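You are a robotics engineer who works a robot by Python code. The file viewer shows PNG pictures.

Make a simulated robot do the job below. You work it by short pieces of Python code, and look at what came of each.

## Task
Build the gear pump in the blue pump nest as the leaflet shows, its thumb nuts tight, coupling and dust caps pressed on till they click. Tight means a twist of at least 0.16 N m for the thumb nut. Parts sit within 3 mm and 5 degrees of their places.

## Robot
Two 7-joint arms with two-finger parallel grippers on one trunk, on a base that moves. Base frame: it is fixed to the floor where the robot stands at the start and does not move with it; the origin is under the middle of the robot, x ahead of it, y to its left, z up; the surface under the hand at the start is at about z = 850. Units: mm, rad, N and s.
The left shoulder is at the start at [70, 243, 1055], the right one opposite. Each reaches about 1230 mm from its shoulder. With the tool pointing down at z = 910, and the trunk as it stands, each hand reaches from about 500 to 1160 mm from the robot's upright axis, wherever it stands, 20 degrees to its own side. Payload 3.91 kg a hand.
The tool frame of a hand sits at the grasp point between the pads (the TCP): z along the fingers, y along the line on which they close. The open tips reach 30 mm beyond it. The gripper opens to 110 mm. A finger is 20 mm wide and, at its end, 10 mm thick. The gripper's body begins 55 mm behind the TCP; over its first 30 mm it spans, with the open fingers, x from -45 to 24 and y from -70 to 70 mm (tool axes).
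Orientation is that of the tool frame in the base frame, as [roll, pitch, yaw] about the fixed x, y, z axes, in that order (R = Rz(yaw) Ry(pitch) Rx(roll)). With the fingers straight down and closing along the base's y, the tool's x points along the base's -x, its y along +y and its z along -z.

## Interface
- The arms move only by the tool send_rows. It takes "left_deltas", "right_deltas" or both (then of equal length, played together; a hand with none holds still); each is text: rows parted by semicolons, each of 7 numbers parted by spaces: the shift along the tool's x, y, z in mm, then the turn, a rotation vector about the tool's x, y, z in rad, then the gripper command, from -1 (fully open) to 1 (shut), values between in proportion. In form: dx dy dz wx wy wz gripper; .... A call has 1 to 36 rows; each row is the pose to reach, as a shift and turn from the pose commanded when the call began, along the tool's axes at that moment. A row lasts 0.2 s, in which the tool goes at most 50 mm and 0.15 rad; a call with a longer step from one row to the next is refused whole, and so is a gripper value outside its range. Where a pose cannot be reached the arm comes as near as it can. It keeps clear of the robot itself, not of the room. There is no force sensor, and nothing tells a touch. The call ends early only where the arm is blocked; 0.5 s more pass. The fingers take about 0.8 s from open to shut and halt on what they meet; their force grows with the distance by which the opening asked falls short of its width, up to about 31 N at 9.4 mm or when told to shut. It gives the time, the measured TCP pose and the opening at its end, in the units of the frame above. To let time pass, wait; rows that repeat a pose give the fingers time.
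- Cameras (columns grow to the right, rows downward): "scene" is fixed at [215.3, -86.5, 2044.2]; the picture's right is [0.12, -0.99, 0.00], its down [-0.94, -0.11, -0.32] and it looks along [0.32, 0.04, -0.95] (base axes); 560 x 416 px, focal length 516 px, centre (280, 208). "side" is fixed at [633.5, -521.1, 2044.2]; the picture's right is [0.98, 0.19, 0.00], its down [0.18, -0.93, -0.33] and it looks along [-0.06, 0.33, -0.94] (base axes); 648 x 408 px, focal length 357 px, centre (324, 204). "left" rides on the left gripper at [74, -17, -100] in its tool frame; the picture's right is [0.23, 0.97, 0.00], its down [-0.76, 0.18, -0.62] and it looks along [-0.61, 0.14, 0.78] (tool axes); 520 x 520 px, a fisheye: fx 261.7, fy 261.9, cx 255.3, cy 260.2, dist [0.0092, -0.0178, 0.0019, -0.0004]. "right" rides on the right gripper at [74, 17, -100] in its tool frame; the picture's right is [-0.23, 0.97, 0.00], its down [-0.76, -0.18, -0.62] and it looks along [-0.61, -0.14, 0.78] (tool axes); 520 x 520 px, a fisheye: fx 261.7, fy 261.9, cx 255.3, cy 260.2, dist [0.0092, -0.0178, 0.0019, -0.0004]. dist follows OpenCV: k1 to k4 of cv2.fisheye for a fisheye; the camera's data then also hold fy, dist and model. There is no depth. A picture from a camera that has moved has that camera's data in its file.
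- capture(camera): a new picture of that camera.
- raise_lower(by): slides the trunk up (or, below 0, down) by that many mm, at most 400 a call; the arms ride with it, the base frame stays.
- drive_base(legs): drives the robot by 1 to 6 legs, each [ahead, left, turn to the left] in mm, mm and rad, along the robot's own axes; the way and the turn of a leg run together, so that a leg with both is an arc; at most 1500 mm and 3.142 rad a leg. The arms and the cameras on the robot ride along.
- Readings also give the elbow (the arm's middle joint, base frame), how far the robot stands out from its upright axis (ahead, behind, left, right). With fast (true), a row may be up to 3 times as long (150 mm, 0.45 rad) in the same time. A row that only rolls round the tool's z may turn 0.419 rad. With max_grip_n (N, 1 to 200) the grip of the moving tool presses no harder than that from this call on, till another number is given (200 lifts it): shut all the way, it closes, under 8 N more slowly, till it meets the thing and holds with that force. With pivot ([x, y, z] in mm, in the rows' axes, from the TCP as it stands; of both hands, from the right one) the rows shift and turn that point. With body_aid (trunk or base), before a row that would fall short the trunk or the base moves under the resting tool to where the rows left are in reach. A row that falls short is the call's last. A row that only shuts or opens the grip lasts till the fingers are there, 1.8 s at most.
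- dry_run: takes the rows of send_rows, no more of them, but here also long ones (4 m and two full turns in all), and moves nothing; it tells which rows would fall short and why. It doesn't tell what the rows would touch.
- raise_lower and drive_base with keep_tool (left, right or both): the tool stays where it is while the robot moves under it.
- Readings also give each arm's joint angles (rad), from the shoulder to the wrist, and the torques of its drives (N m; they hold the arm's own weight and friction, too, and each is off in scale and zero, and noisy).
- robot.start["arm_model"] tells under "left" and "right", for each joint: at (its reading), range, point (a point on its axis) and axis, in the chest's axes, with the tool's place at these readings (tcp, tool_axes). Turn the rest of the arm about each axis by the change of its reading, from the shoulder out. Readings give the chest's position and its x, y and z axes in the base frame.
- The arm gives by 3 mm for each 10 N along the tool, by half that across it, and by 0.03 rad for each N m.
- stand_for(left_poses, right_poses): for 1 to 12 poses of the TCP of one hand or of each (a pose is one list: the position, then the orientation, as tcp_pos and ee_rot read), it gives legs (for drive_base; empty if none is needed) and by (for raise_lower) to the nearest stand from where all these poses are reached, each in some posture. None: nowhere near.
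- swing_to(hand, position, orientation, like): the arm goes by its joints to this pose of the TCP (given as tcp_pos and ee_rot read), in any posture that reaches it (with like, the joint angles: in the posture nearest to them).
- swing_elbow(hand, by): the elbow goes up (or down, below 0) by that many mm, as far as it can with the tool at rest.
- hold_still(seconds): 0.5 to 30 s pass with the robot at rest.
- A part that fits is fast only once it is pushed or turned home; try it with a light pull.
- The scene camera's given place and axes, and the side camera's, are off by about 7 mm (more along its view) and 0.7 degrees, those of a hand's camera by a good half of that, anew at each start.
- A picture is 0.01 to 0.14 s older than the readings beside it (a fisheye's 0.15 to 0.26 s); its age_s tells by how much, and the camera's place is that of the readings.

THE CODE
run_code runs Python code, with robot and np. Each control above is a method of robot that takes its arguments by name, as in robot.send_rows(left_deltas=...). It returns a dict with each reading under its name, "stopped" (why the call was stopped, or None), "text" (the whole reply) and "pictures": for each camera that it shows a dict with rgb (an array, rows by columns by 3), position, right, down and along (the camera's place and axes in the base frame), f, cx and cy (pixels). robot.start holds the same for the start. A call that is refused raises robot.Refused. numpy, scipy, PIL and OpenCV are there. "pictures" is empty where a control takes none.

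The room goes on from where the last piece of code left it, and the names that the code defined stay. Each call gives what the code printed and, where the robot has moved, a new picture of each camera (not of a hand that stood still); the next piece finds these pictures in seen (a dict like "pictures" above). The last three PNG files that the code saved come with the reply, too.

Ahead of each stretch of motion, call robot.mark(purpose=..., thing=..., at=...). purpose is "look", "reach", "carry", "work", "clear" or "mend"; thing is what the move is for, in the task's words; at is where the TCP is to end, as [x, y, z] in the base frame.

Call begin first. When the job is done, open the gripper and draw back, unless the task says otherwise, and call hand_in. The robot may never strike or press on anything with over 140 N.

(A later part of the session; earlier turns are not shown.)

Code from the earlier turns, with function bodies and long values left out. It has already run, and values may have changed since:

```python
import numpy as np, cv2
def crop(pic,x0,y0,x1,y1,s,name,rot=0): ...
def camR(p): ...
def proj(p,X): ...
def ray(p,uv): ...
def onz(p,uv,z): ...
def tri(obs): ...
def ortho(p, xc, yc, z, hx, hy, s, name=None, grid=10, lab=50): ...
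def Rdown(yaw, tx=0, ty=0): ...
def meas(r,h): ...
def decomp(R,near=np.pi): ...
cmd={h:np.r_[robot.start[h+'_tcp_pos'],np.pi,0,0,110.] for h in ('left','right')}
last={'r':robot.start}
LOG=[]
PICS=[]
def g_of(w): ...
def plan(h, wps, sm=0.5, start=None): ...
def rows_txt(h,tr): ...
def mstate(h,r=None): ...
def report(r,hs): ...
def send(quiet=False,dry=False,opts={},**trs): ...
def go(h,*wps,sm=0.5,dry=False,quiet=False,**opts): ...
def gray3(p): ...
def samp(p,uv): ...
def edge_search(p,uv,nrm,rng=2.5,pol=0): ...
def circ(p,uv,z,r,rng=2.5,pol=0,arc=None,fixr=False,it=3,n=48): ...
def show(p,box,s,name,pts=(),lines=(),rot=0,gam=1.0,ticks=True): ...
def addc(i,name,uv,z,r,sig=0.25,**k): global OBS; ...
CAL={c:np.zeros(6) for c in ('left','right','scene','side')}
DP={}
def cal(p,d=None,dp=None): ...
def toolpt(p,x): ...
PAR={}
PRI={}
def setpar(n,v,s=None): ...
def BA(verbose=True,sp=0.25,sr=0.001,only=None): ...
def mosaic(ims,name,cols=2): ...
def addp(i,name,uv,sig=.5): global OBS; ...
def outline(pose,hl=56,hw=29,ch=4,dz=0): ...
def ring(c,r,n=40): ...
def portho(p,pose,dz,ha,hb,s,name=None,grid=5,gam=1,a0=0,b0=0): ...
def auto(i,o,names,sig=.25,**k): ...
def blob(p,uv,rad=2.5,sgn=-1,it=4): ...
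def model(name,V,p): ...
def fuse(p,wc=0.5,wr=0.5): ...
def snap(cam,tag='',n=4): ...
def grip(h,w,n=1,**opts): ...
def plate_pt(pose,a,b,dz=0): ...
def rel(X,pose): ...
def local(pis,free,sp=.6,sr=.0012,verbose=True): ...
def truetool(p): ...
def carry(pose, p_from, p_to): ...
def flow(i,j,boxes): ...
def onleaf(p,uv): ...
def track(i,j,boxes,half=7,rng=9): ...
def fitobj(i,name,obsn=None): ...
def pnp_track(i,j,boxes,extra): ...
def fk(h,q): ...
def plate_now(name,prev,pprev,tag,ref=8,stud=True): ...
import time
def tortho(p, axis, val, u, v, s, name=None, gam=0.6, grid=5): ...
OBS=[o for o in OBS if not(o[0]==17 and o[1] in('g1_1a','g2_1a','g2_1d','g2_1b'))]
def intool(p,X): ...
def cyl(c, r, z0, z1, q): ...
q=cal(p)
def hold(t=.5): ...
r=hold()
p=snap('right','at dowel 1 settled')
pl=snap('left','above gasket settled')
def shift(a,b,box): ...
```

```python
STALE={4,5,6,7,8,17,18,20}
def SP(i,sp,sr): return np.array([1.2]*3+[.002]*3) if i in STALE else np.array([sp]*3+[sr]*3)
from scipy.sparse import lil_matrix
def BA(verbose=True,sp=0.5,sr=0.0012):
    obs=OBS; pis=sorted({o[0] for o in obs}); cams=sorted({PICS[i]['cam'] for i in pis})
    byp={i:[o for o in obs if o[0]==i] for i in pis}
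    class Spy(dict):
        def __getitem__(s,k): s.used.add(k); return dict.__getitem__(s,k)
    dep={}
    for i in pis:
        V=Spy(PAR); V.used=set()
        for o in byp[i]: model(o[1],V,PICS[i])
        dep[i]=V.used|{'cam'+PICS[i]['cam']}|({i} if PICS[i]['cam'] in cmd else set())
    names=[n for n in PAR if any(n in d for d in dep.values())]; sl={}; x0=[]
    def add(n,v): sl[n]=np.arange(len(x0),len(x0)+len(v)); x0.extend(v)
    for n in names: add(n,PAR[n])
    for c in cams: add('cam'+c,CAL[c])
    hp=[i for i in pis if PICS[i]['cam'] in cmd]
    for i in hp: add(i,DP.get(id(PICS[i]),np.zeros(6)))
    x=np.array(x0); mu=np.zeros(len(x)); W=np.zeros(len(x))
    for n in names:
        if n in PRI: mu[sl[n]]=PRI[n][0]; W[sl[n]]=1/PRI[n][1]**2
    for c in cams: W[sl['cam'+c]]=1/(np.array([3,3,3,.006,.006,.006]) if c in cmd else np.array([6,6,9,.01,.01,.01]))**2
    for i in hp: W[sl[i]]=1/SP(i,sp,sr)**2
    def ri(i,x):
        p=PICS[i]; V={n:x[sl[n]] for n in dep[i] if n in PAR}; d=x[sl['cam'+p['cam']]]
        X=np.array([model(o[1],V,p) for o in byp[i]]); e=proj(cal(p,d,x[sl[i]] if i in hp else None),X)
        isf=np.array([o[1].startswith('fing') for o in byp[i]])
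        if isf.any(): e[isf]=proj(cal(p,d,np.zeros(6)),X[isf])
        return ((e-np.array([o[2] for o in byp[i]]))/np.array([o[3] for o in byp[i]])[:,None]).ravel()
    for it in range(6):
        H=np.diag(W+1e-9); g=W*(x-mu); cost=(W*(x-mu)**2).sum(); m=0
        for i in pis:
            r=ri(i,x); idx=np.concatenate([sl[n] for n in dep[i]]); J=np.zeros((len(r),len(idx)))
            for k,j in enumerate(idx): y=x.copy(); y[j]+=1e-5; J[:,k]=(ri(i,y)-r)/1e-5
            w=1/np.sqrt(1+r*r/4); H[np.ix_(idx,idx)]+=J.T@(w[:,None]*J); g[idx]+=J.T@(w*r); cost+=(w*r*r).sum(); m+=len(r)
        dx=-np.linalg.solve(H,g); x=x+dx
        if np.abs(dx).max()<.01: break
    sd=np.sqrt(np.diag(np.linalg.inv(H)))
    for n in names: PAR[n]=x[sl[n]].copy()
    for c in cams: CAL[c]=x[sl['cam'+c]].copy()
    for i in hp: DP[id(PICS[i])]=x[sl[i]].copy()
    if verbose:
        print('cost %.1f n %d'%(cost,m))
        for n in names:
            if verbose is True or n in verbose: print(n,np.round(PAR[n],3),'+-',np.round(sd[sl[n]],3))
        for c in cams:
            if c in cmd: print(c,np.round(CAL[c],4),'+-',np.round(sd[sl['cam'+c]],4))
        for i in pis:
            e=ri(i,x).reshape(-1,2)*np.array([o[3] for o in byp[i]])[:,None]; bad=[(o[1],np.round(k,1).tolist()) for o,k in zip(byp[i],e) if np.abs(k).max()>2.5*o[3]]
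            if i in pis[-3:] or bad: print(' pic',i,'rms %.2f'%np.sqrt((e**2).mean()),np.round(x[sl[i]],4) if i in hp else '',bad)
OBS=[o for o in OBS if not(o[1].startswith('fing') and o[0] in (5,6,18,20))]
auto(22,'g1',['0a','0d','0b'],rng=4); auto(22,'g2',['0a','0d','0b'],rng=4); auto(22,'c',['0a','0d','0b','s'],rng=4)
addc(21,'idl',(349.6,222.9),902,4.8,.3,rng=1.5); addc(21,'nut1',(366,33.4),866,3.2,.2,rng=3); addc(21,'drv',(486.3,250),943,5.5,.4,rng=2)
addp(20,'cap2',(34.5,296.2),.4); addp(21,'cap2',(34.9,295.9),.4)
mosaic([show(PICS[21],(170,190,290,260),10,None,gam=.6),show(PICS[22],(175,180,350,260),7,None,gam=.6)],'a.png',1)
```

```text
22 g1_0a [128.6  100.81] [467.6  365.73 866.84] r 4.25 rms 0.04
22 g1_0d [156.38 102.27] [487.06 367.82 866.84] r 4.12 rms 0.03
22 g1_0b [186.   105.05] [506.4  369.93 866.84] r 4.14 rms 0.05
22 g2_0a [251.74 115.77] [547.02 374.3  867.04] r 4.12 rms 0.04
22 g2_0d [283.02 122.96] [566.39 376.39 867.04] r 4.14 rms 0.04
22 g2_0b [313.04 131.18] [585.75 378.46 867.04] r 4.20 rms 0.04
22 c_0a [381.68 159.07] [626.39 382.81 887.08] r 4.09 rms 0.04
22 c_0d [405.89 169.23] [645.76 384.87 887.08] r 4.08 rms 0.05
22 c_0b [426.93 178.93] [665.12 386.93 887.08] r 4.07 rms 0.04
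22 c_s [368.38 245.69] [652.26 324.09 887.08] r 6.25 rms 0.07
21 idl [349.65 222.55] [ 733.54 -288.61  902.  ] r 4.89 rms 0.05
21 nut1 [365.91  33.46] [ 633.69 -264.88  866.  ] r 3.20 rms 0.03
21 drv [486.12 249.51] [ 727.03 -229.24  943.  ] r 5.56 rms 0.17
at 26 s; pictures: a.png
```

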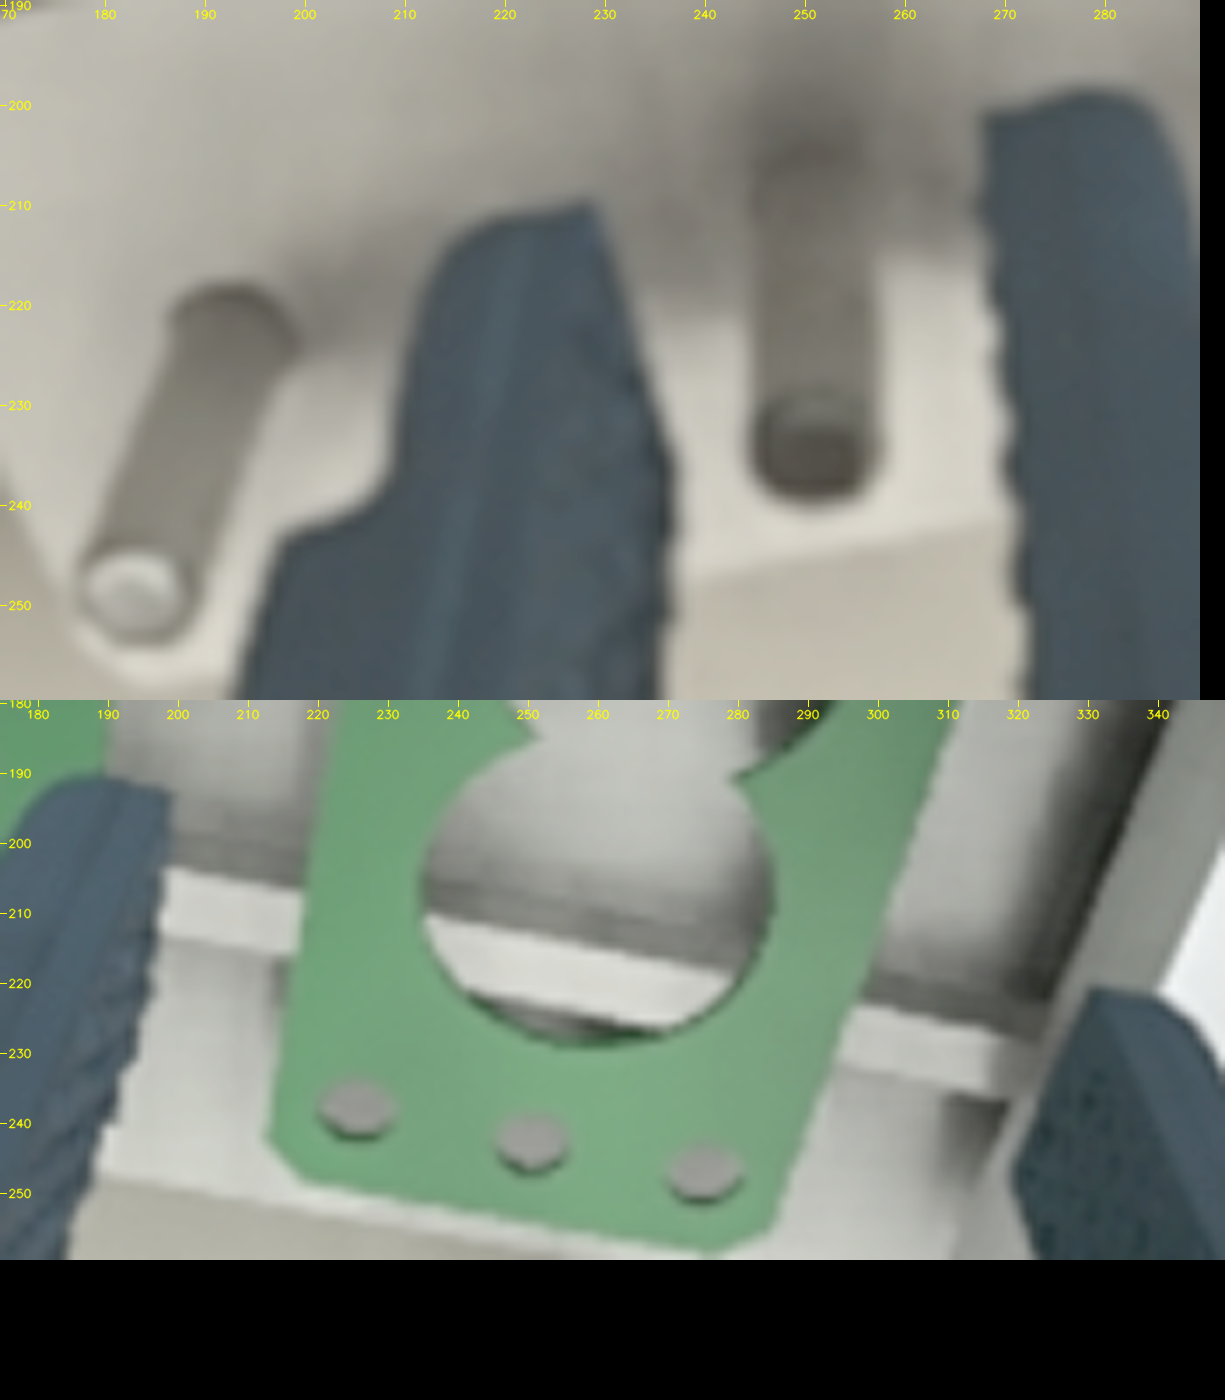

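```python
addp(21,'dw1',(250.7,235.3),.4); addp(21,'dw2',(182.8,249.2),.3)
for n_,uv in {'fing_1_-1':(229,209.3),'fing_-1_-1':(237.2,235.8),'fing_1_1':(267.3,200.7)}.items(): addp(21,n_,uv,.5)
for n_,uv in {'fing_1_-1':(199.3,192.3),'fing_1_1':(330.3,220.3),'fing_-1_1':(318.8,246.8)}.items(): addp(22,n_,uv,.5)
t0=time.time(); BA(['geo','fing','n','g1','g2','c','h','dw1','dw2','idl','drv','nut1']); print(time.time()-t0)
def tc(p): print('true-cmd',np.round(truetool(p)[0]-p['cmd'][:3],2),np.round(decomp(truetool(p)[1],p['cmd'][3])-p['cmd'][3:6],4))
p=PICS[21]; print(np.round(intool(p,PAR['dw1']),2)); tc(p)
p=PICS[22]; print(np.round(intool(p,PAR['g2']),2)); tc(p)
```

```text
cost 88.3 n 416
geo [45.958 19.524 15.317] +- [0.078 0.048 0.063]
fing [ 9.536  0.929 29.893] +- [0.101 0.172 0.486]
h [640.277 149.762 869.474   0.   ] +- [0.396 0.385 0.827 0.002]
g1 [492.465 321.677 865.621   0.11 ] +- [0.413 0.422 0.884 0.003]
g2 [571.938 330.264 865.744   0.109] +- [0.39  0.386 0.861 0.002]
c [651.433 338.827 885.786   0.107] +- [0.412 0.373 0.836 0.002]
n [603.156 -53.545 882.108   0.108] +- [0.414 0.382 0.932 0.002]
dw1 [ 739.672 -340.93   895.109] +- [0.674 0.436 1.188]
dw2 [ 743.906 -380.967  894.769] +- [0.733 0.564 1.225]
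idl [ 733.67  -288.935  901.498] +- [0.559 0.398 1.031]
drv [ 727.141 -229.378  942.16 ] +- [0.478 0.4   0.913]
nut1 [ 634.033 -265.192  865.423] +- [0.511 0.444 1.083]
left [-5.2347 -3.3582  5.3205 -0.0025  0.0009  0.0027] +- [0.3774 0.2919 0.6742 0.0016 0.0017 0.0013]
right [-1.6928  1.7512 -2.8323 -0.0025  0.0033  0.0051] +- [0.5194 0.4269 0.7609 0.0023 0.0024 0.0017]
 pic 20 rms 0.11 [-0.2228  0.5964 -0.6146  0.0003 -0.0003  0.0005] []
 pic 21 rms 0.25 [-0.1586  0.0027 -0.0849  0.0003  0.      0.0004] []
 pic 22 rms 0.12 [ 0.2729  0.138   0.0216  0.0001 -0.0001 -0.    ] []
0.8051414489746094
[-1.86 -1.03 15.97]
true-cmd [-2.31 -0.01  4.57] [-0.0014 -0.0012 -0.    ]
[ 2.69  2.09 70.4 ]
true-cmd [-2.91 -3.41  1.14] [-0.0057  0.0026  0.0034]
at 26 s; pictures: none, as the robot has not moved
```

```python
go('right',dict(dx=1.9,dy=-.8,t=.3),sm=.1,quiet=True)
grip('right',0)
setpar('p',[603.6,-53.8,906,.106],[1.5,1.5,1,.01])
T=plate_pt(PAR['p'],-46,0)
robot.mark(purpose='carry',thing='dowel pin',at=[T[0],T[1],950])
go('right',dict(dz=22,v=45),dict(z=1000,v=170),dict(x=705,y=-255,z=1035),dict(p=[T[0]+2,T[1],1035]),dict(z=992,v=90))
hold(); p=snap('right','dowel 1 over plate'); i=len(PICS)-1; q=cal(p)
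show(p,(60,100,340,300),5,'a.png',pts=[proj(q,model(k,PAR,p)) for k in ('p_d0','p_b0','p_b1','p_d1','p_t0a','p_t0b','p_t1a','p_t1b','ns_0a','ns_0b','ns_1a','ns_1b')],gam=.8);
```

```text
right t=27.3 meas [ 738.9 -339.4  910.5] [ 3.2492 -0.0008  0.0019] w 6.4 | m-c [-3.02  1.47  4.  ] [-0.0024 -0.0008  0.0019]
   q [1.543, 1.038, -1.442, 1.894, -1.557, 1.672, -2.395] tau [34.44, 0.29, 17.75, -1.34, -0.36, 0.02, 0.59]
right t=31.6 meas [597.6  -7.2 992.1] [ 3.2492 -0.0008  0.0019] w 6.4 | m-c [-3.13  0.86  0.1 ] [-0.0024 -0.0008  0.0019]
   q [1.684, 0.569, -1.422, 2.101, -1.389, 1.702, -1.7] tau [39.64, -0.17, 16.69, -4.18, -0.33, -0.1, 0.5]
pic 23 right dowel 1 over plate
at 32 s; pictures: scene, right, side, a.png
```

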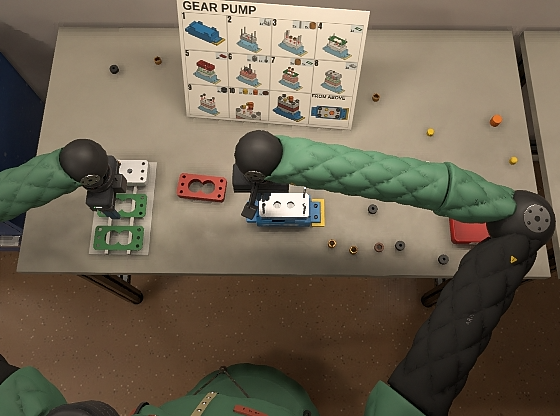

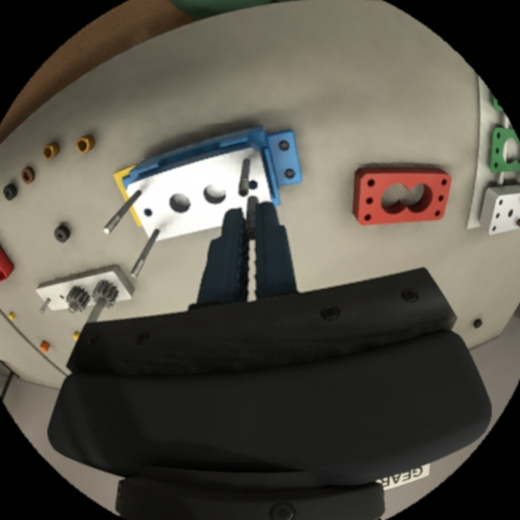

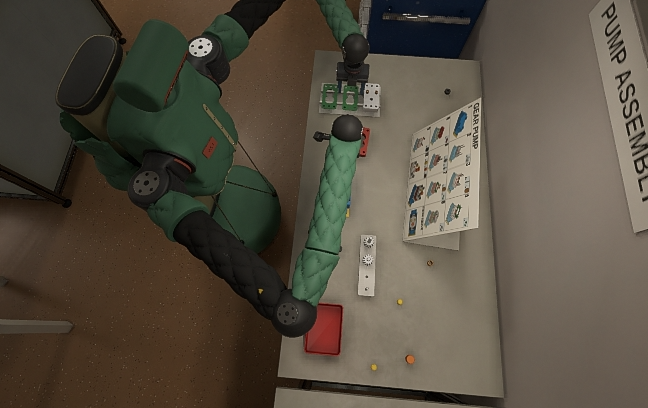

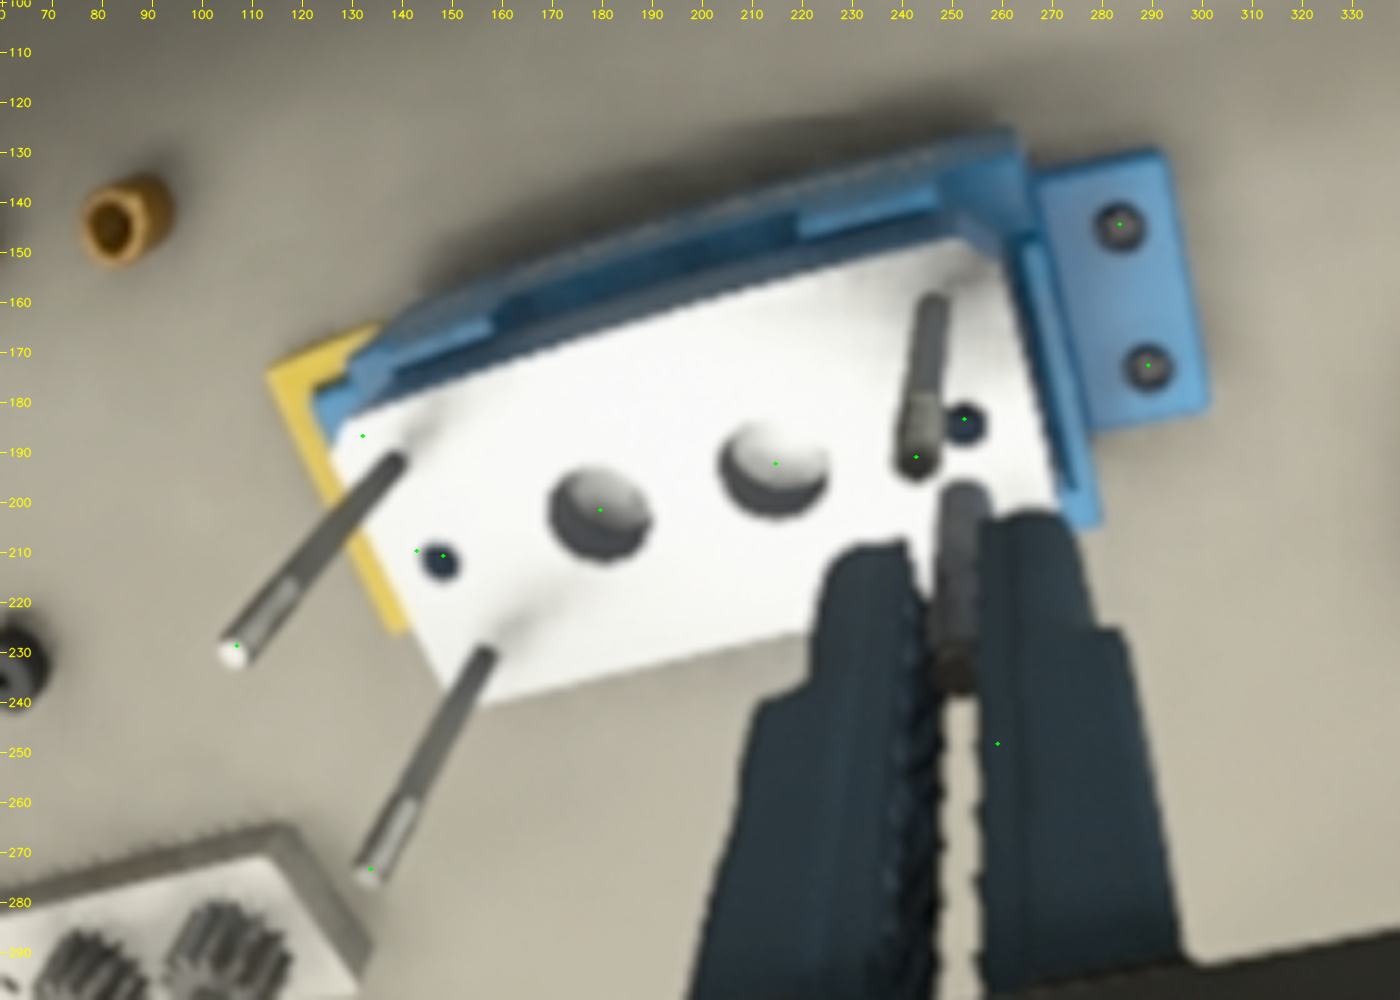

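```python
i=23; p=PICS[i]
auto(i,'p',['d0','b0','b1','d1'],rng=3); auto(i,'h',['0a','0d','0b','1a','1d','1b'],rng=3)
for k in ('ns_0a','ns_0b'): X=model(k,PAR,p); addc(i,k,X,X[2],5,pol=1,rng=3)
addp(i,'p_t0a',(242.8,192),.4); addp(i,'p_t1a',(106.3,230.2),.4); addp(i,'p_t1b',(133.2,274.6),.5)
addc(i,'bu1',(82.3,145),864,5.8,.4,rng=2)
BA(['geo','n','p','h','stud','bu1'])
tc(p); q=cal(p)
def tcyl(p,top,bot,r,n=8):
    # silhouette of a held cylinder given in tool coordinates
    q=cal(p,None,np.zeros(6)); A,B=toolpt(p,top),toolpt(p,bot); ax=(B-A)/np.linalg.norm(B-A); d=A-q['position']; d-=ax*(d@ax); D=np.linalg.norm(d); u=d/D; v=np.cross(ax,u); out=[]
    for s in (-1,1):
        e=r*(s*v*np.sqrt(1-(r/D)**2)-u*r/D); out.append(proj(q,A+e+np.linspace(0,1,n)[:,None]*(B-A)))
    a=np.linspace(0,2*np.pi,40)[:,None]
    return out+[proj(q,C+r*(np.cos(a)*u+np.sin(a)*v)) for C in (A,B)]
mosaic([show(p,(230,175,275,250),14,None,gam=.6),show(p,(230,175,275,250),14,None,gam=.6,lines=tcyl(p,[0,0,17],[0,0,59],3.5))],'a.png')
mosaic([show(p,(0,130,110,250),7,None,pts=[proj(q,PAR[k]) for k in ('nut1','nut2','seal','bu1','bu2')]),show(p,(30,260,140,330),7,None,pts=[proj(q,PAR[k]) for k in ('dw2','idl','drv')])],'b.png')
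portho(q,PAR['p'],0,70,42,9,'c.png');
```

```text
23 p_d0 [252.4  184.56] [599.76  -8.23 906.  ] r 3.69 rms 0.07
23 p_b0 [214.22 193.36] [602.88 -39.08 906.  ] r 8.96 rms 0.06
23 p_b1 [179.23 202.77] [606.29 -69.65 906.  ] r 8.86 rms 0.06
23 p_d1 [147.61 212.02] [ 609.63 -100.46  906.  ] r 3.59 rms 0.04
23 h_0a [443.67 181.78] [621.48 195.93 869.47] r 3.48 rms 0.03
23 h_0d [440.52 197.72] [640.96 195.93 869.47] r 3.50 rms 0.05
23 h_0b [437.1  212.89] [660.47 195.92 869.47] r 3.45 rms 0.06
23 h_1a [370.62 182.47] [621.47 103.84 869.47] r 3.63 rms 0.03
23 h_1d [369.1  200.37] [641.03 103.87 869.47] r 3.56 rms 0.03
23 h_1b [367.3  217.07] [660.44 103.8  869.47] r 3.57 rms 0.08
23 ns_0a [283.6  145.14] [581.72  21.75 862.45] r 4.89 rms 0.07
23 ns_0b [289.27 173.21] [609.4   24.74 862.45] r 4.99 rms 0.07
23 bu1 [ 81.69 145.14] [ 538.41 -173.83  864.  ] r 5.71 rms 0.10
cost 93.3 n 448
geo [45.975 19.525 15.313] +- [0.067 0.044 0.058]
h [640.375 149.717 869.358   0.   ] +- [0.363 0.312 0.687 0.002]
stud [59.347] +- [0.226]
n [603.197 -53.503 882.12    0.107] +- [0.373 0.314 0.841 0.002]
bu1 [ 538.132 -175.997  860.431] +- [0.579 0.664 1.239]
p [603.749 -53.942 906.614   0.107] +- [0.42  0.383 0.7   0.003]
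left [-5.1851 -3.3445  5.5295 -0.0025  0.0004  0.0028] +- [0.3564 0.2898 0.6063 0.0016 0.0016 0.0013]
right [-1.9209  1.5734 -2.6034 -0.0035  0.0044  0.0049] +- [0.4271 0.331  0.6382 0.0017 0.0019 0.0014]
 pic 21 rms 0.26 [-0.1884  0.0909 -0.0987  0.0003  0.      0.0004] []
 pic 22 rms 0.13 [ 0.3464  0.1763  0.0304  0.0001 -0.0001 -0.    ] []
 pic 23 rms 0.09 [-0.3214 -0.0524 -0.2212  0.0002  0.0004 -0.    ] []
true-cmd [-2.55  0.28  1.33] [-0.0024 -0.0006  0.0017]
at 32 s; pictures: a.png, b.png, c.png
```

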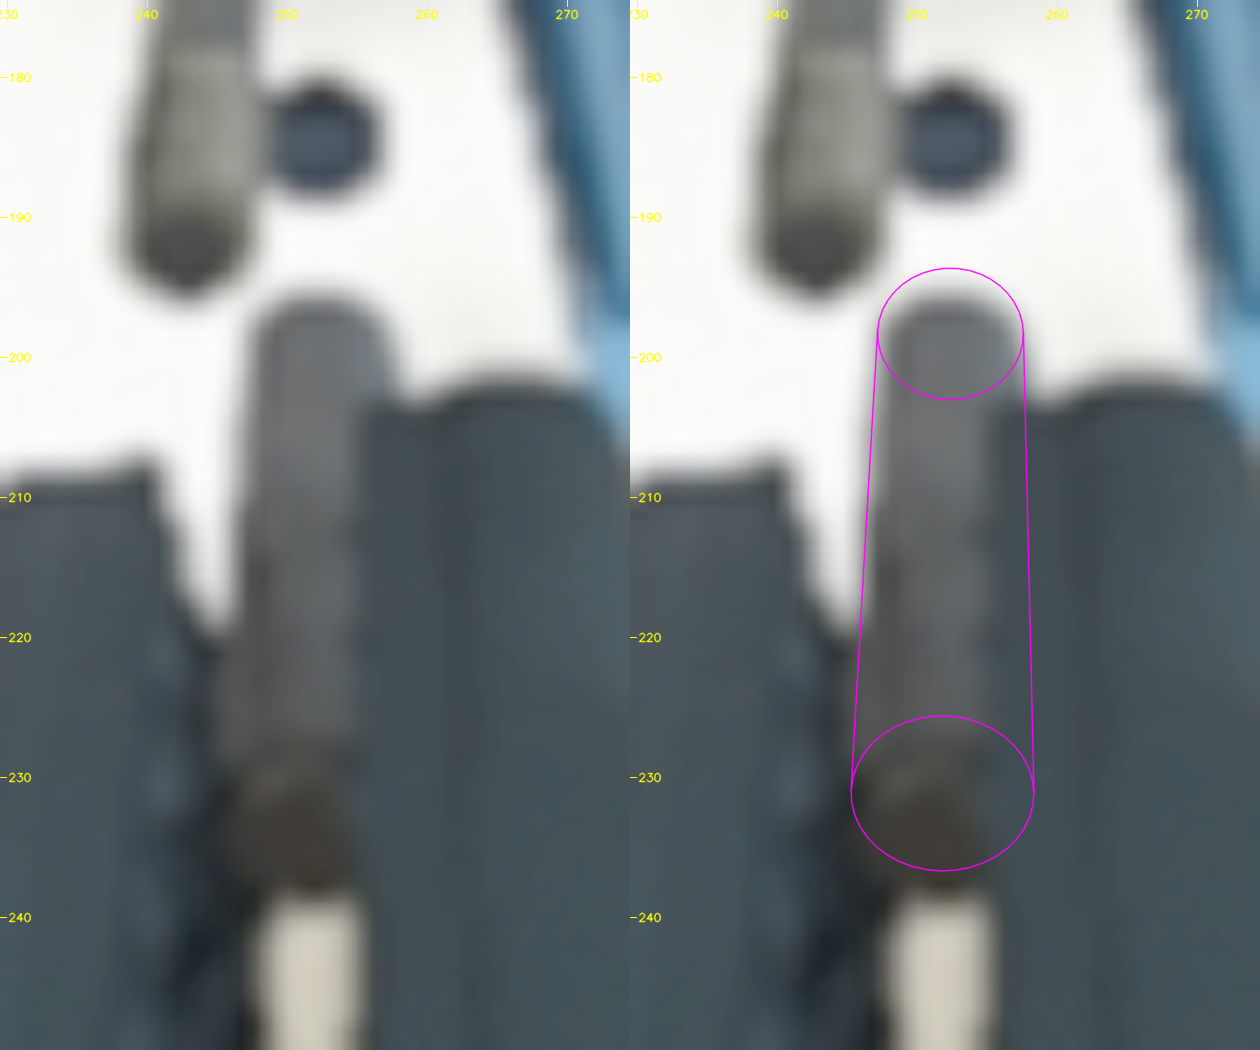

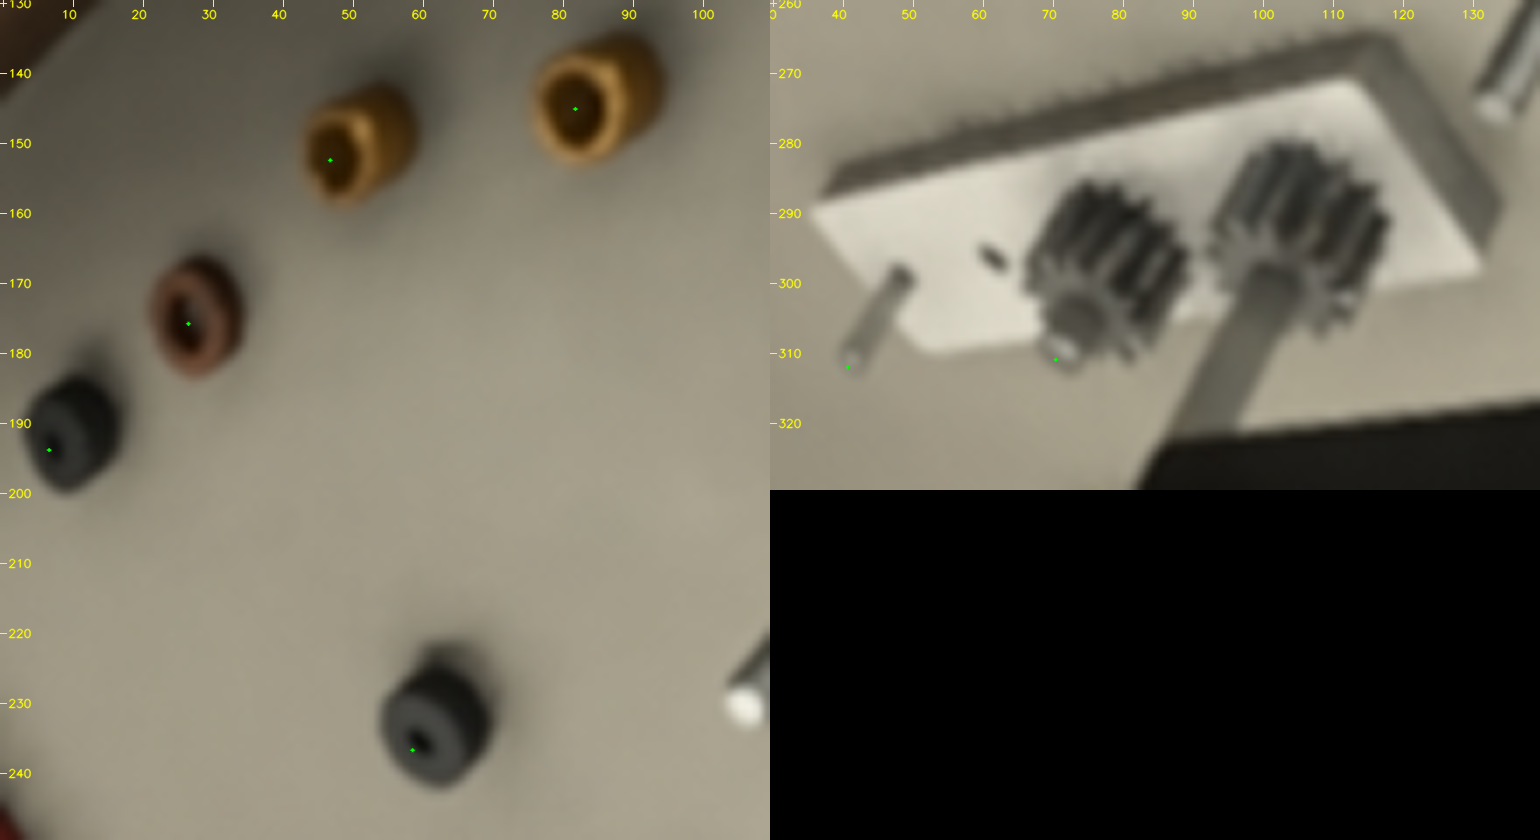

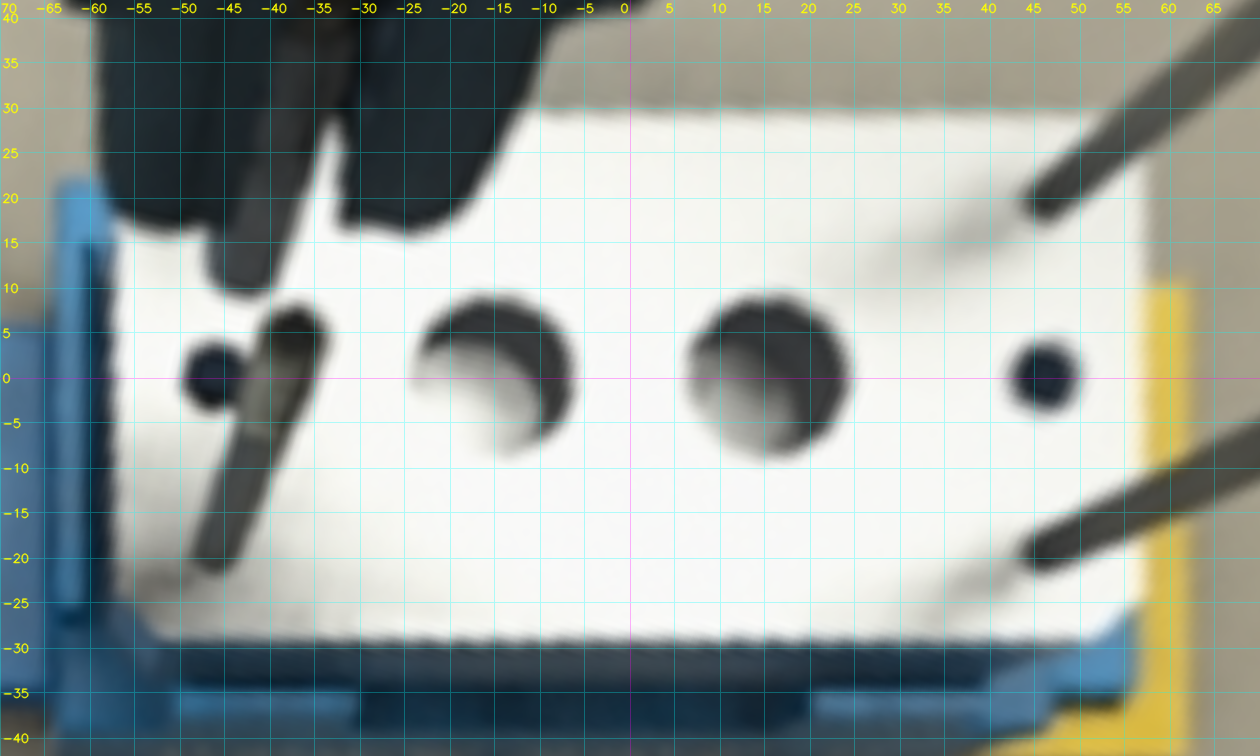

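```python
for k,uv in (('bu2',(47.6,152.3)),('seal',(26.6,175.3)),('nut2',(7.4,193.4)),('nut1',(59.5,235.6)),('dw2',(41.2,310.8))): addp(23,k,uv,.5)
BA(['p','bu1','bu2','seal','nut1','nut2','dw1','dw2'])
def tray(p,uv,z):
    # point in the tool frame on the pixel's ray at tool z
    q=cal(p,None,np.zeros(6)); R=Rdown(*p['state'][3:6]); o=R.T@(q['position']-p['state'][:3]); d=R.T@ray(q,np.array(uv,float)); return o+d*(z-o[2])/d[2]
print('top',tray(PICS[23],(251.3,234),intool(PICS[21],PAR['dw1'])[2]),intool(PICS[21],PAR['dw1']))
def delta(p,target,tip):
    t,R=truetool(p); return np.asarray(target)-(t+R@np.asarray(tip,float))
tip=np.array([-.9,0,59]); T=model('p_d0',PAR,p); d=delta(PICS[23],T+[0,0,3],tip); print(d)
go('right',dict(dx=d[0],dy=d[1],dz=d[2]*.6,v=50),dict(dz=d[2]*.4,v=35),sm=.3)
hold(); p=snap('right','dowel 1 at hole'); i=len(PICS)-1
auto(i,'p',['b0','b1','d1'],rng=3); auto(i,'h',['0a','0d','0b','1a','1d','1b'],rng=3)
for k in ('ns_0a','ns_0b'): X=model(k,PAR,p); addc(i,k,X,X[2],5,pol=1,rng=3)
BA(['p']); tc(p); q=cal(p); T=model('p_d0',PAR,p); print('delta',delta(p,T,tip))
mosaic([show(p,(230,175,275,250),14,None,gam=.6),show(p,(230,175,275,250),14,None,gam=.6,lines=tcyl(p,[-.9,0,17],[-.9,0,58],3.5)+[(proj(q,ring(T,4)),1)])],'a.png')
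```

```text
cost 99.3 n 458
dw1 [ 739.856 -341.007  894.307] +- [0.633 0.418 1.056]
dw2 [ 744.204 -381.167  893.776] +- [0.66  0.53  1.032]
nut1 [ 634.015 -265.1    864.344] +- [0.465 0.408 0.853]
nut2 [ 551.742 -334.453  862.971] +- [0.609 0.624 1.112]
seal [ 543.717 -286.743  854.034] +- [0.588 0.569 1.097]
bu1 [ 538.162 -176.162  860.878] +- [0.559 0.661 1.211]
bu2 [ 529.122 -226.649  862.028] +- [0.624 0.695 1.237]
p [603.737 -54.047 906.94    0.107] +- [0.394 0.376 0.679 0.002]
left [-5.1936 -3.3462  5.6766 -0.0025  0.0001  0.0027] +- [0.3561 0.2896 0.6009 0.0016 0.0016 0.0013]
right [-1.8252  1.7485 -2.4338 -0.0023  0.0037  0.0049] +- [0.4246 0.3115 0.6324 0.0016 0.0019 0.0013]
 pic 21 rms 0.26 [-0.1634 -0.0562 -0.3093  0.0003 -0.      0.0004] []
 pic 22 rms 0.13 [ 0.3905  0.1906  0.0229  0.0001 -0.0001 -0.    ] []
 pic 23 rms 0.16 [-0.3833 -0.0775  0.1081 -0.0003  0.0003  0.0001] []
top [-1.29032408 -0.5739746  16.54332111] [-2.04430691 -1.07169684 16.54332111]
[ -0.09851189  -0.54847288 -24.72059551]
right t=33.2 meas [599.2  -7.3 969.5] [ 3.2492 -0.0008  0.0019] w 6.4 | m-c [-1.43  1.31  2.22] [-0.0024 -0.0008  0.0019]
   q [1.655, 0.572, -1.44, 2.11, -1.426, 1.684, -1.7] tau [39.37, -0.24, 16.5, -2.82, -0.42, -0.1, 0.52]
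pic 24 right dowel 1 at hole
24 p_b0 [210.33 205.46] [602.54 -38.05 906.94] r 8.95 rms 0.06
24 p_b1 [171.84 215.47] [605.89 -68.6  906.94] r 8.86 rms 0.07
24 p_d1 [137.81 225.08] [609.19 -99.36 906.94] r 3.63 rms 0.02
24 h_0a [456.66 190.31] [621.33 197.27 869.19] r 3.58 rms 0.06
24 h_0d [452.84 207.09] [640.91 197.39 869.19] r 3.54 rms 0.07
24 h_0b [448.67 222.89] [660.42 197.37 869.19] r 3.51 rms 0.05
24 h_1a [380.98 191.4 ] [621.42 104.97 869.19] r 3.68 rms 0.04
24 h_1d [378.87 210.37] [640.89 105.09 869.19] r 3.65 rms 0.03
24 h_1b [376.37 228.14] [660.49 105.06 869.19] r 3.55 rms 0.04
24 ns_0a [287.24 150.33] [581.55  22.68 862.29] r 4.93 rms 0.05
24 ns_0b [293.15 181.18] [609.37  25.65 862.29] r 5.01 rms 0.08
cost 104.2 n 480
p [603.694 -53.815 907.172   0.107] +- [0.374 0.333 0.661 0.002]
left [-5.1568 -3.3601  5.6571 -0.0027  0.0002  0.0028] +- [0.3548 0.2893 0.5976 0.0016 0.0016 0.0012]
right [-1.8941  1.7627 -2.353  -0.0023  0.0041  0.0053] +- [0.4081 0.2923 0.6209 0.0015 0.0018 0.0012]
 pic 22 rms 0.14 [ 0.4318  0.2342  0.058   0.0001 -0.0002 -0.    ] []
 pic 23 rms 0.16 [-0.3704  0.1419  0.3261 -0.0002  0.0003  0.0003] []
 pic 24 rms 0.05 [-0.1197 -0.6816 -0.4368 -0.0004  0.     -0.0004] []
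true-cmd [-1.46  0.46  2.79] [-0.002  -0.0015  0.0015]
delta [-1.2083632   0.02570828 -3.89166759]
at 34 s; pictures: scene, right, side, a.png
```

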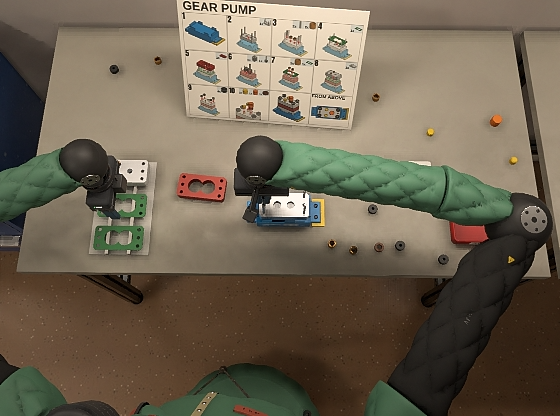

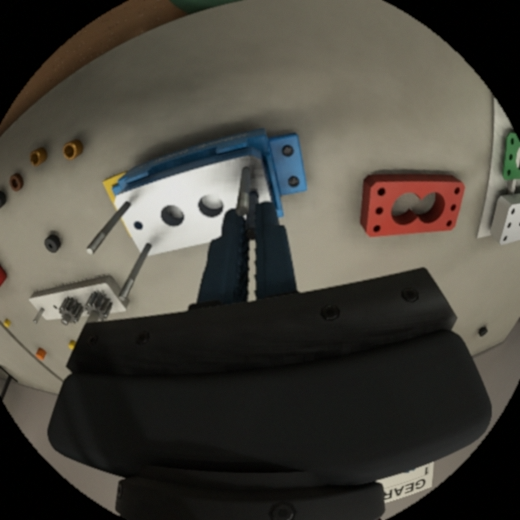

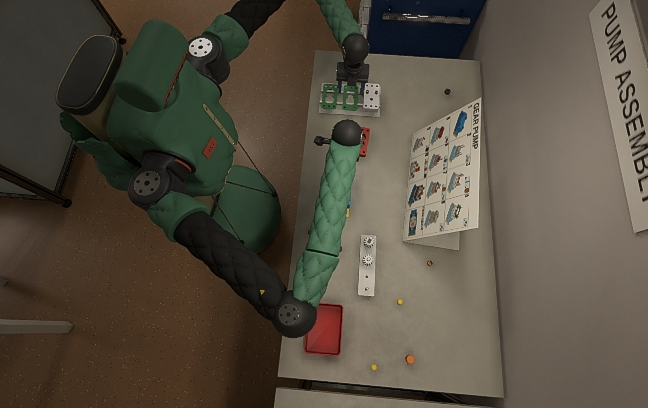

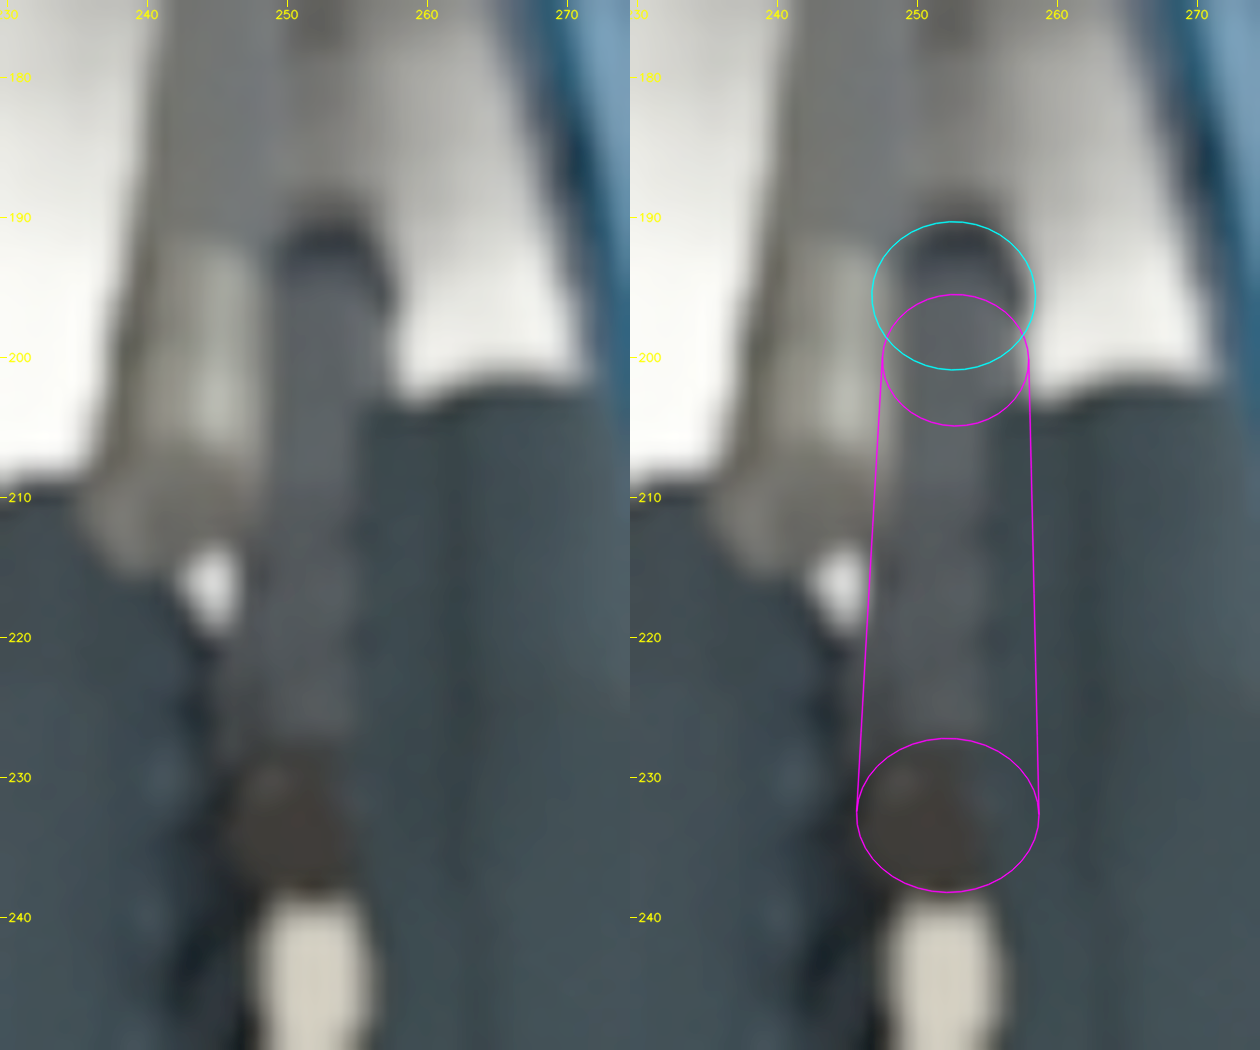

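```python
def nestpic(h,tag,feat,wait=True,scr=('0a','0b'),ba=True):
    if wait: hold()
    p=snap(h,tag); i=len(PICS)-1
    import io,contextlib
    with contextlib.redirect_stdout(io.StringIO()):
        for rng in (3.5,1.5):
            for o,fs in feat.items(): auto(i,o,fs,rng=rng)
            for k in scr: X=model('ns_'+k,PAR,p); addc(i,'ns_'+k,X,X[2],5,pol=1,rng=rng)
            local([i],[],verbose=False)
    if ba: BA(['p'])
    tc(p); return p
H6=['0a','0d','0b','1a','1d','1b']
tip=np.array([-1.1,0,59])
go('right',dict(dx=-1.4,dz=-2.5,t=.4),sm=.2)
p=nestpic('right','dowel 1 at rim',{'p':['b0','b1','d1'],'h':H6}); print('delta',delta(p,model('p_d0',PAR,p),tip))
```

```text
right t=34.5 meas [597.   -7.8 966.7] [ 3.2492 -0.0008  0.0019] w 6.4 | m-c [-2.23  0.81  1.92] [-0.0024 -0.0008  0.0019]
   q [1.653, 0.572, -1.442, 2.114, -1.429, 1.682, -1.696] tau [38.55, -0.29, 16.48, -4.06, -0.49, -0.17, 0.44]
pic 25 right dowel 1 at rim
cost 108.1 n 502
p [603.792 -53.833 907.321   0.107] +- [0.363 0.307 0.65  0.002]
left [-5.1297 -3.3545  5.6771 -0.0027  0.0001  0.0028] +- [0.354  0.289  0.5955 0.0016 0.0015 0.0012]
right [-1.9166  1.7636 -2.3208 -0.0023  0.0043  0.0054] +- [0.3983 0.282  0.6149 0.0014 0.0018 0.0011]
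 pic 23 rms 0.15 [-0.2512  0.12    0.4877 -0.0002  0.0003  0.0005] []
 pic 24 rms 0.05 [-0.0081 -0.6949 -0.2677 -0.0005  0.     -0.0002] []
 pic 25 rms 0.04 [-0.559   0.0292 -0.5182  0.0001  0.0001 -0.0004] []
true-cmd [-1.66  0.8   2.63] [-0.0017 -0.0017  0.001 ]
delta [ 0.270197   -0.33775755 -1.08783338]
at 35 s; pictures: scene, side
```

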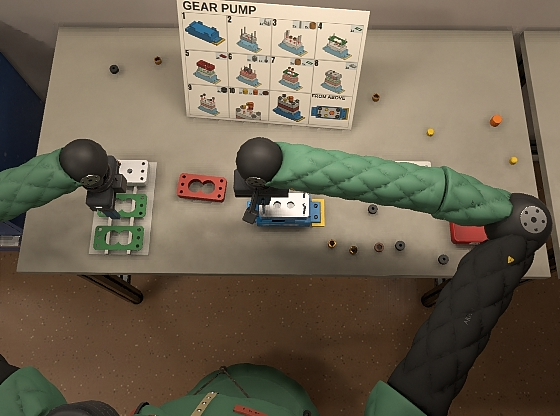

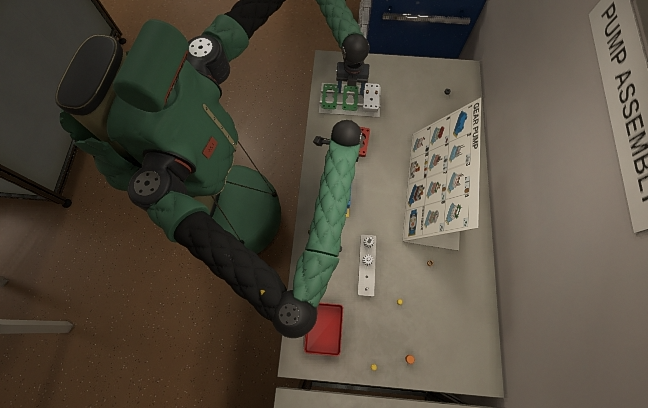

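```python
go('right',dict(dx=.25,dy=-.3,dz=-1,t=.2),dict(dz=-9,v=15),sm=.2)
p=nestpic('right','dowel 1 in',{'p':['b0','b1','d1'],'h':H6}); print('delta',delta(p,model('p_d0',PAR,p),tip))
mosaic([show(PICS[-2],(225,175,285,250),10,None,gam=.6),show(p,(225,175,285,250),10,None,gam=.6)],'a.png')
```

```text
right t=36.3 meas [595.9  -8.3 957.2] [ 3.2512 -0.0004 -0.0021] w 6.4 | m-c [-3.58  0.61  2.42] [-0.0004 -0.0004 -0.0021]
   q [1.641, 0.576, -1.449, 2.121, -1.447, 1.674, -1.696] tau [38.08, 0.53, 16.0, -2.17, -0.09, 0.1, 0.4]
pic 26 right dowel 1 in
cost 118.0 n 524
p [603.671 -53.809 907.225   0.108] +- [0.355 0.288 0.642 0.002]
left [-5.145  -3.3611  5.6466 -0.0027  0.0002  0.0027] +- [0.3531 0.2887 0.5936 0.0016 0.0015 0.0012]
right [-1.9382  1.7424 -2.3013 -0.0025  0.0042  0.0055] +- [0.3903 0.2745 0.6108 0.0013 0.0017 0.0011]
 pic 24 rms 0.05 [-0.1478 -0.6501 -0.2963 -0.0004  0.     -0.0001] []
 pic 25 rms 0.05 [-0.6976  0.0742 -0.5474  0.0002  0.0001 -0.0002] []
 pic 26 rms 0.14 [ 0.8014 -0.2335  0.1691 -0.0002 -0.     -0.0006] []
true-cmd [-2.13  0.75  2.76] [-0.0008 -0.0006 -0.0007]
delta [ 0.21807027 -0.03694558  8.68037887]
at 37 s; pictures: scene, right, side, a.png
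```

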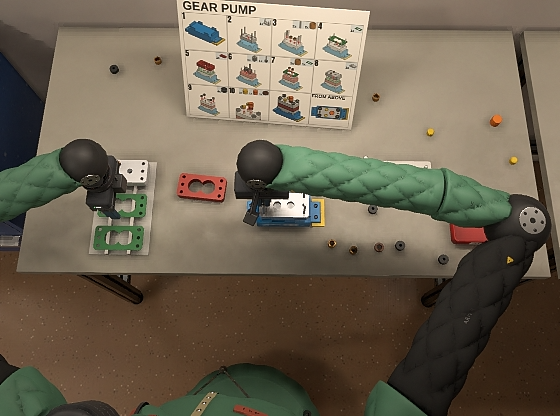

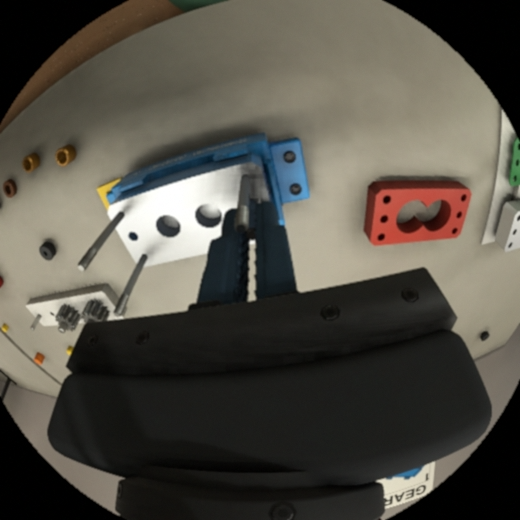

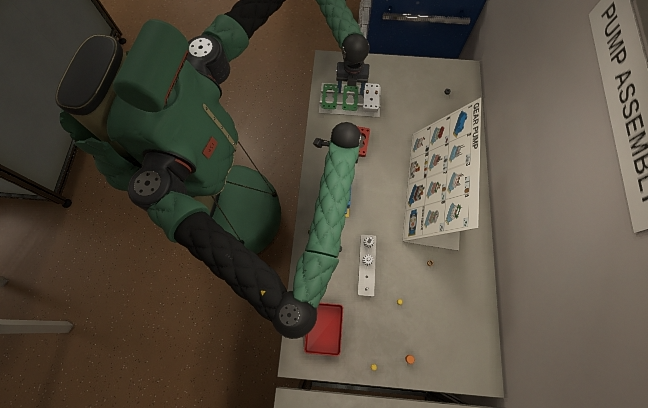

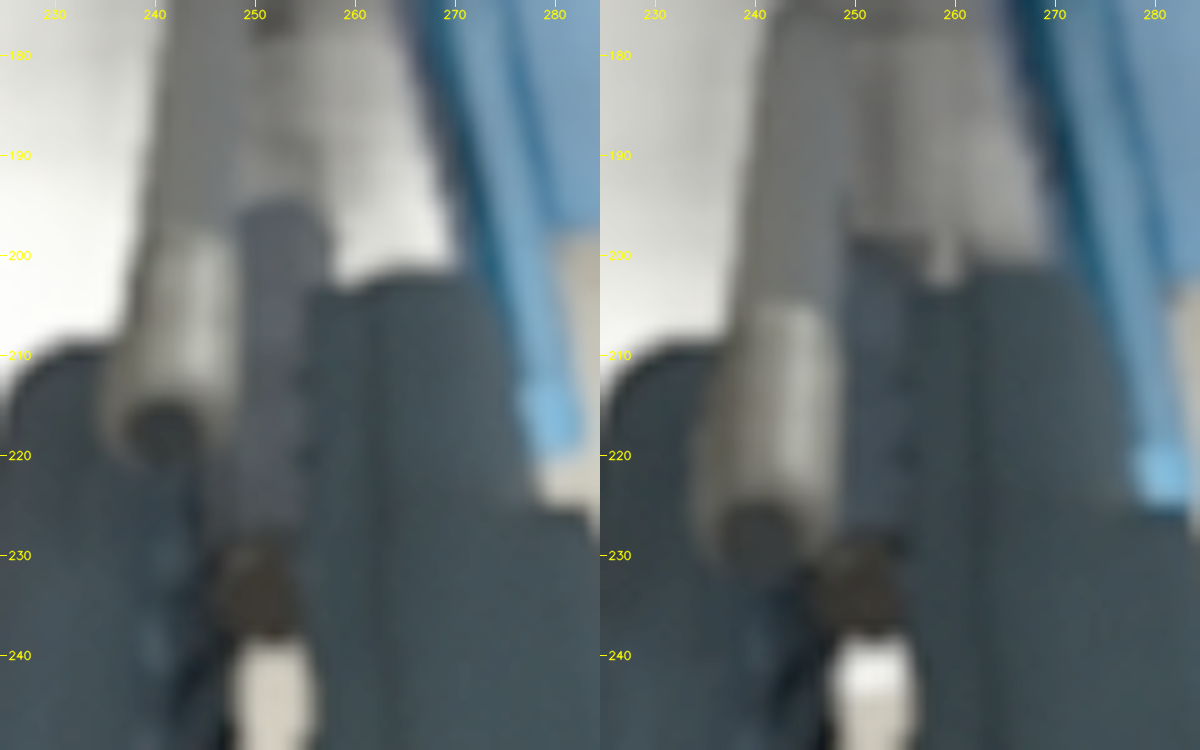

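```python
ims=[]
for i,pose in ((7,PAR['bh']),(6,PAR['b'])):
    q=cal(PICS[i]); L=[]
    for a,r in ((-46,4),(-15.3,9.1),(15.3,9.1)):
        for k,dz in enumerate((0,-10,-13,-16)): L.append((proj(q,ring(plate_pt(pose,a,0,dz),r)),k))
    ims+=[show(PICS[i],(270,130,310,170),14,None,gam=.5),show(PICS[i],(270,130,310,170),14,None,gam=.5,lines=L)]
    if i==7: show(PICS[i],(235,185,300,280),13,'b.png',gam=.5,lines=L)
mosaic(ims,'a.png')
```

```text
at 37 s; pictures: b.png, a.png
```

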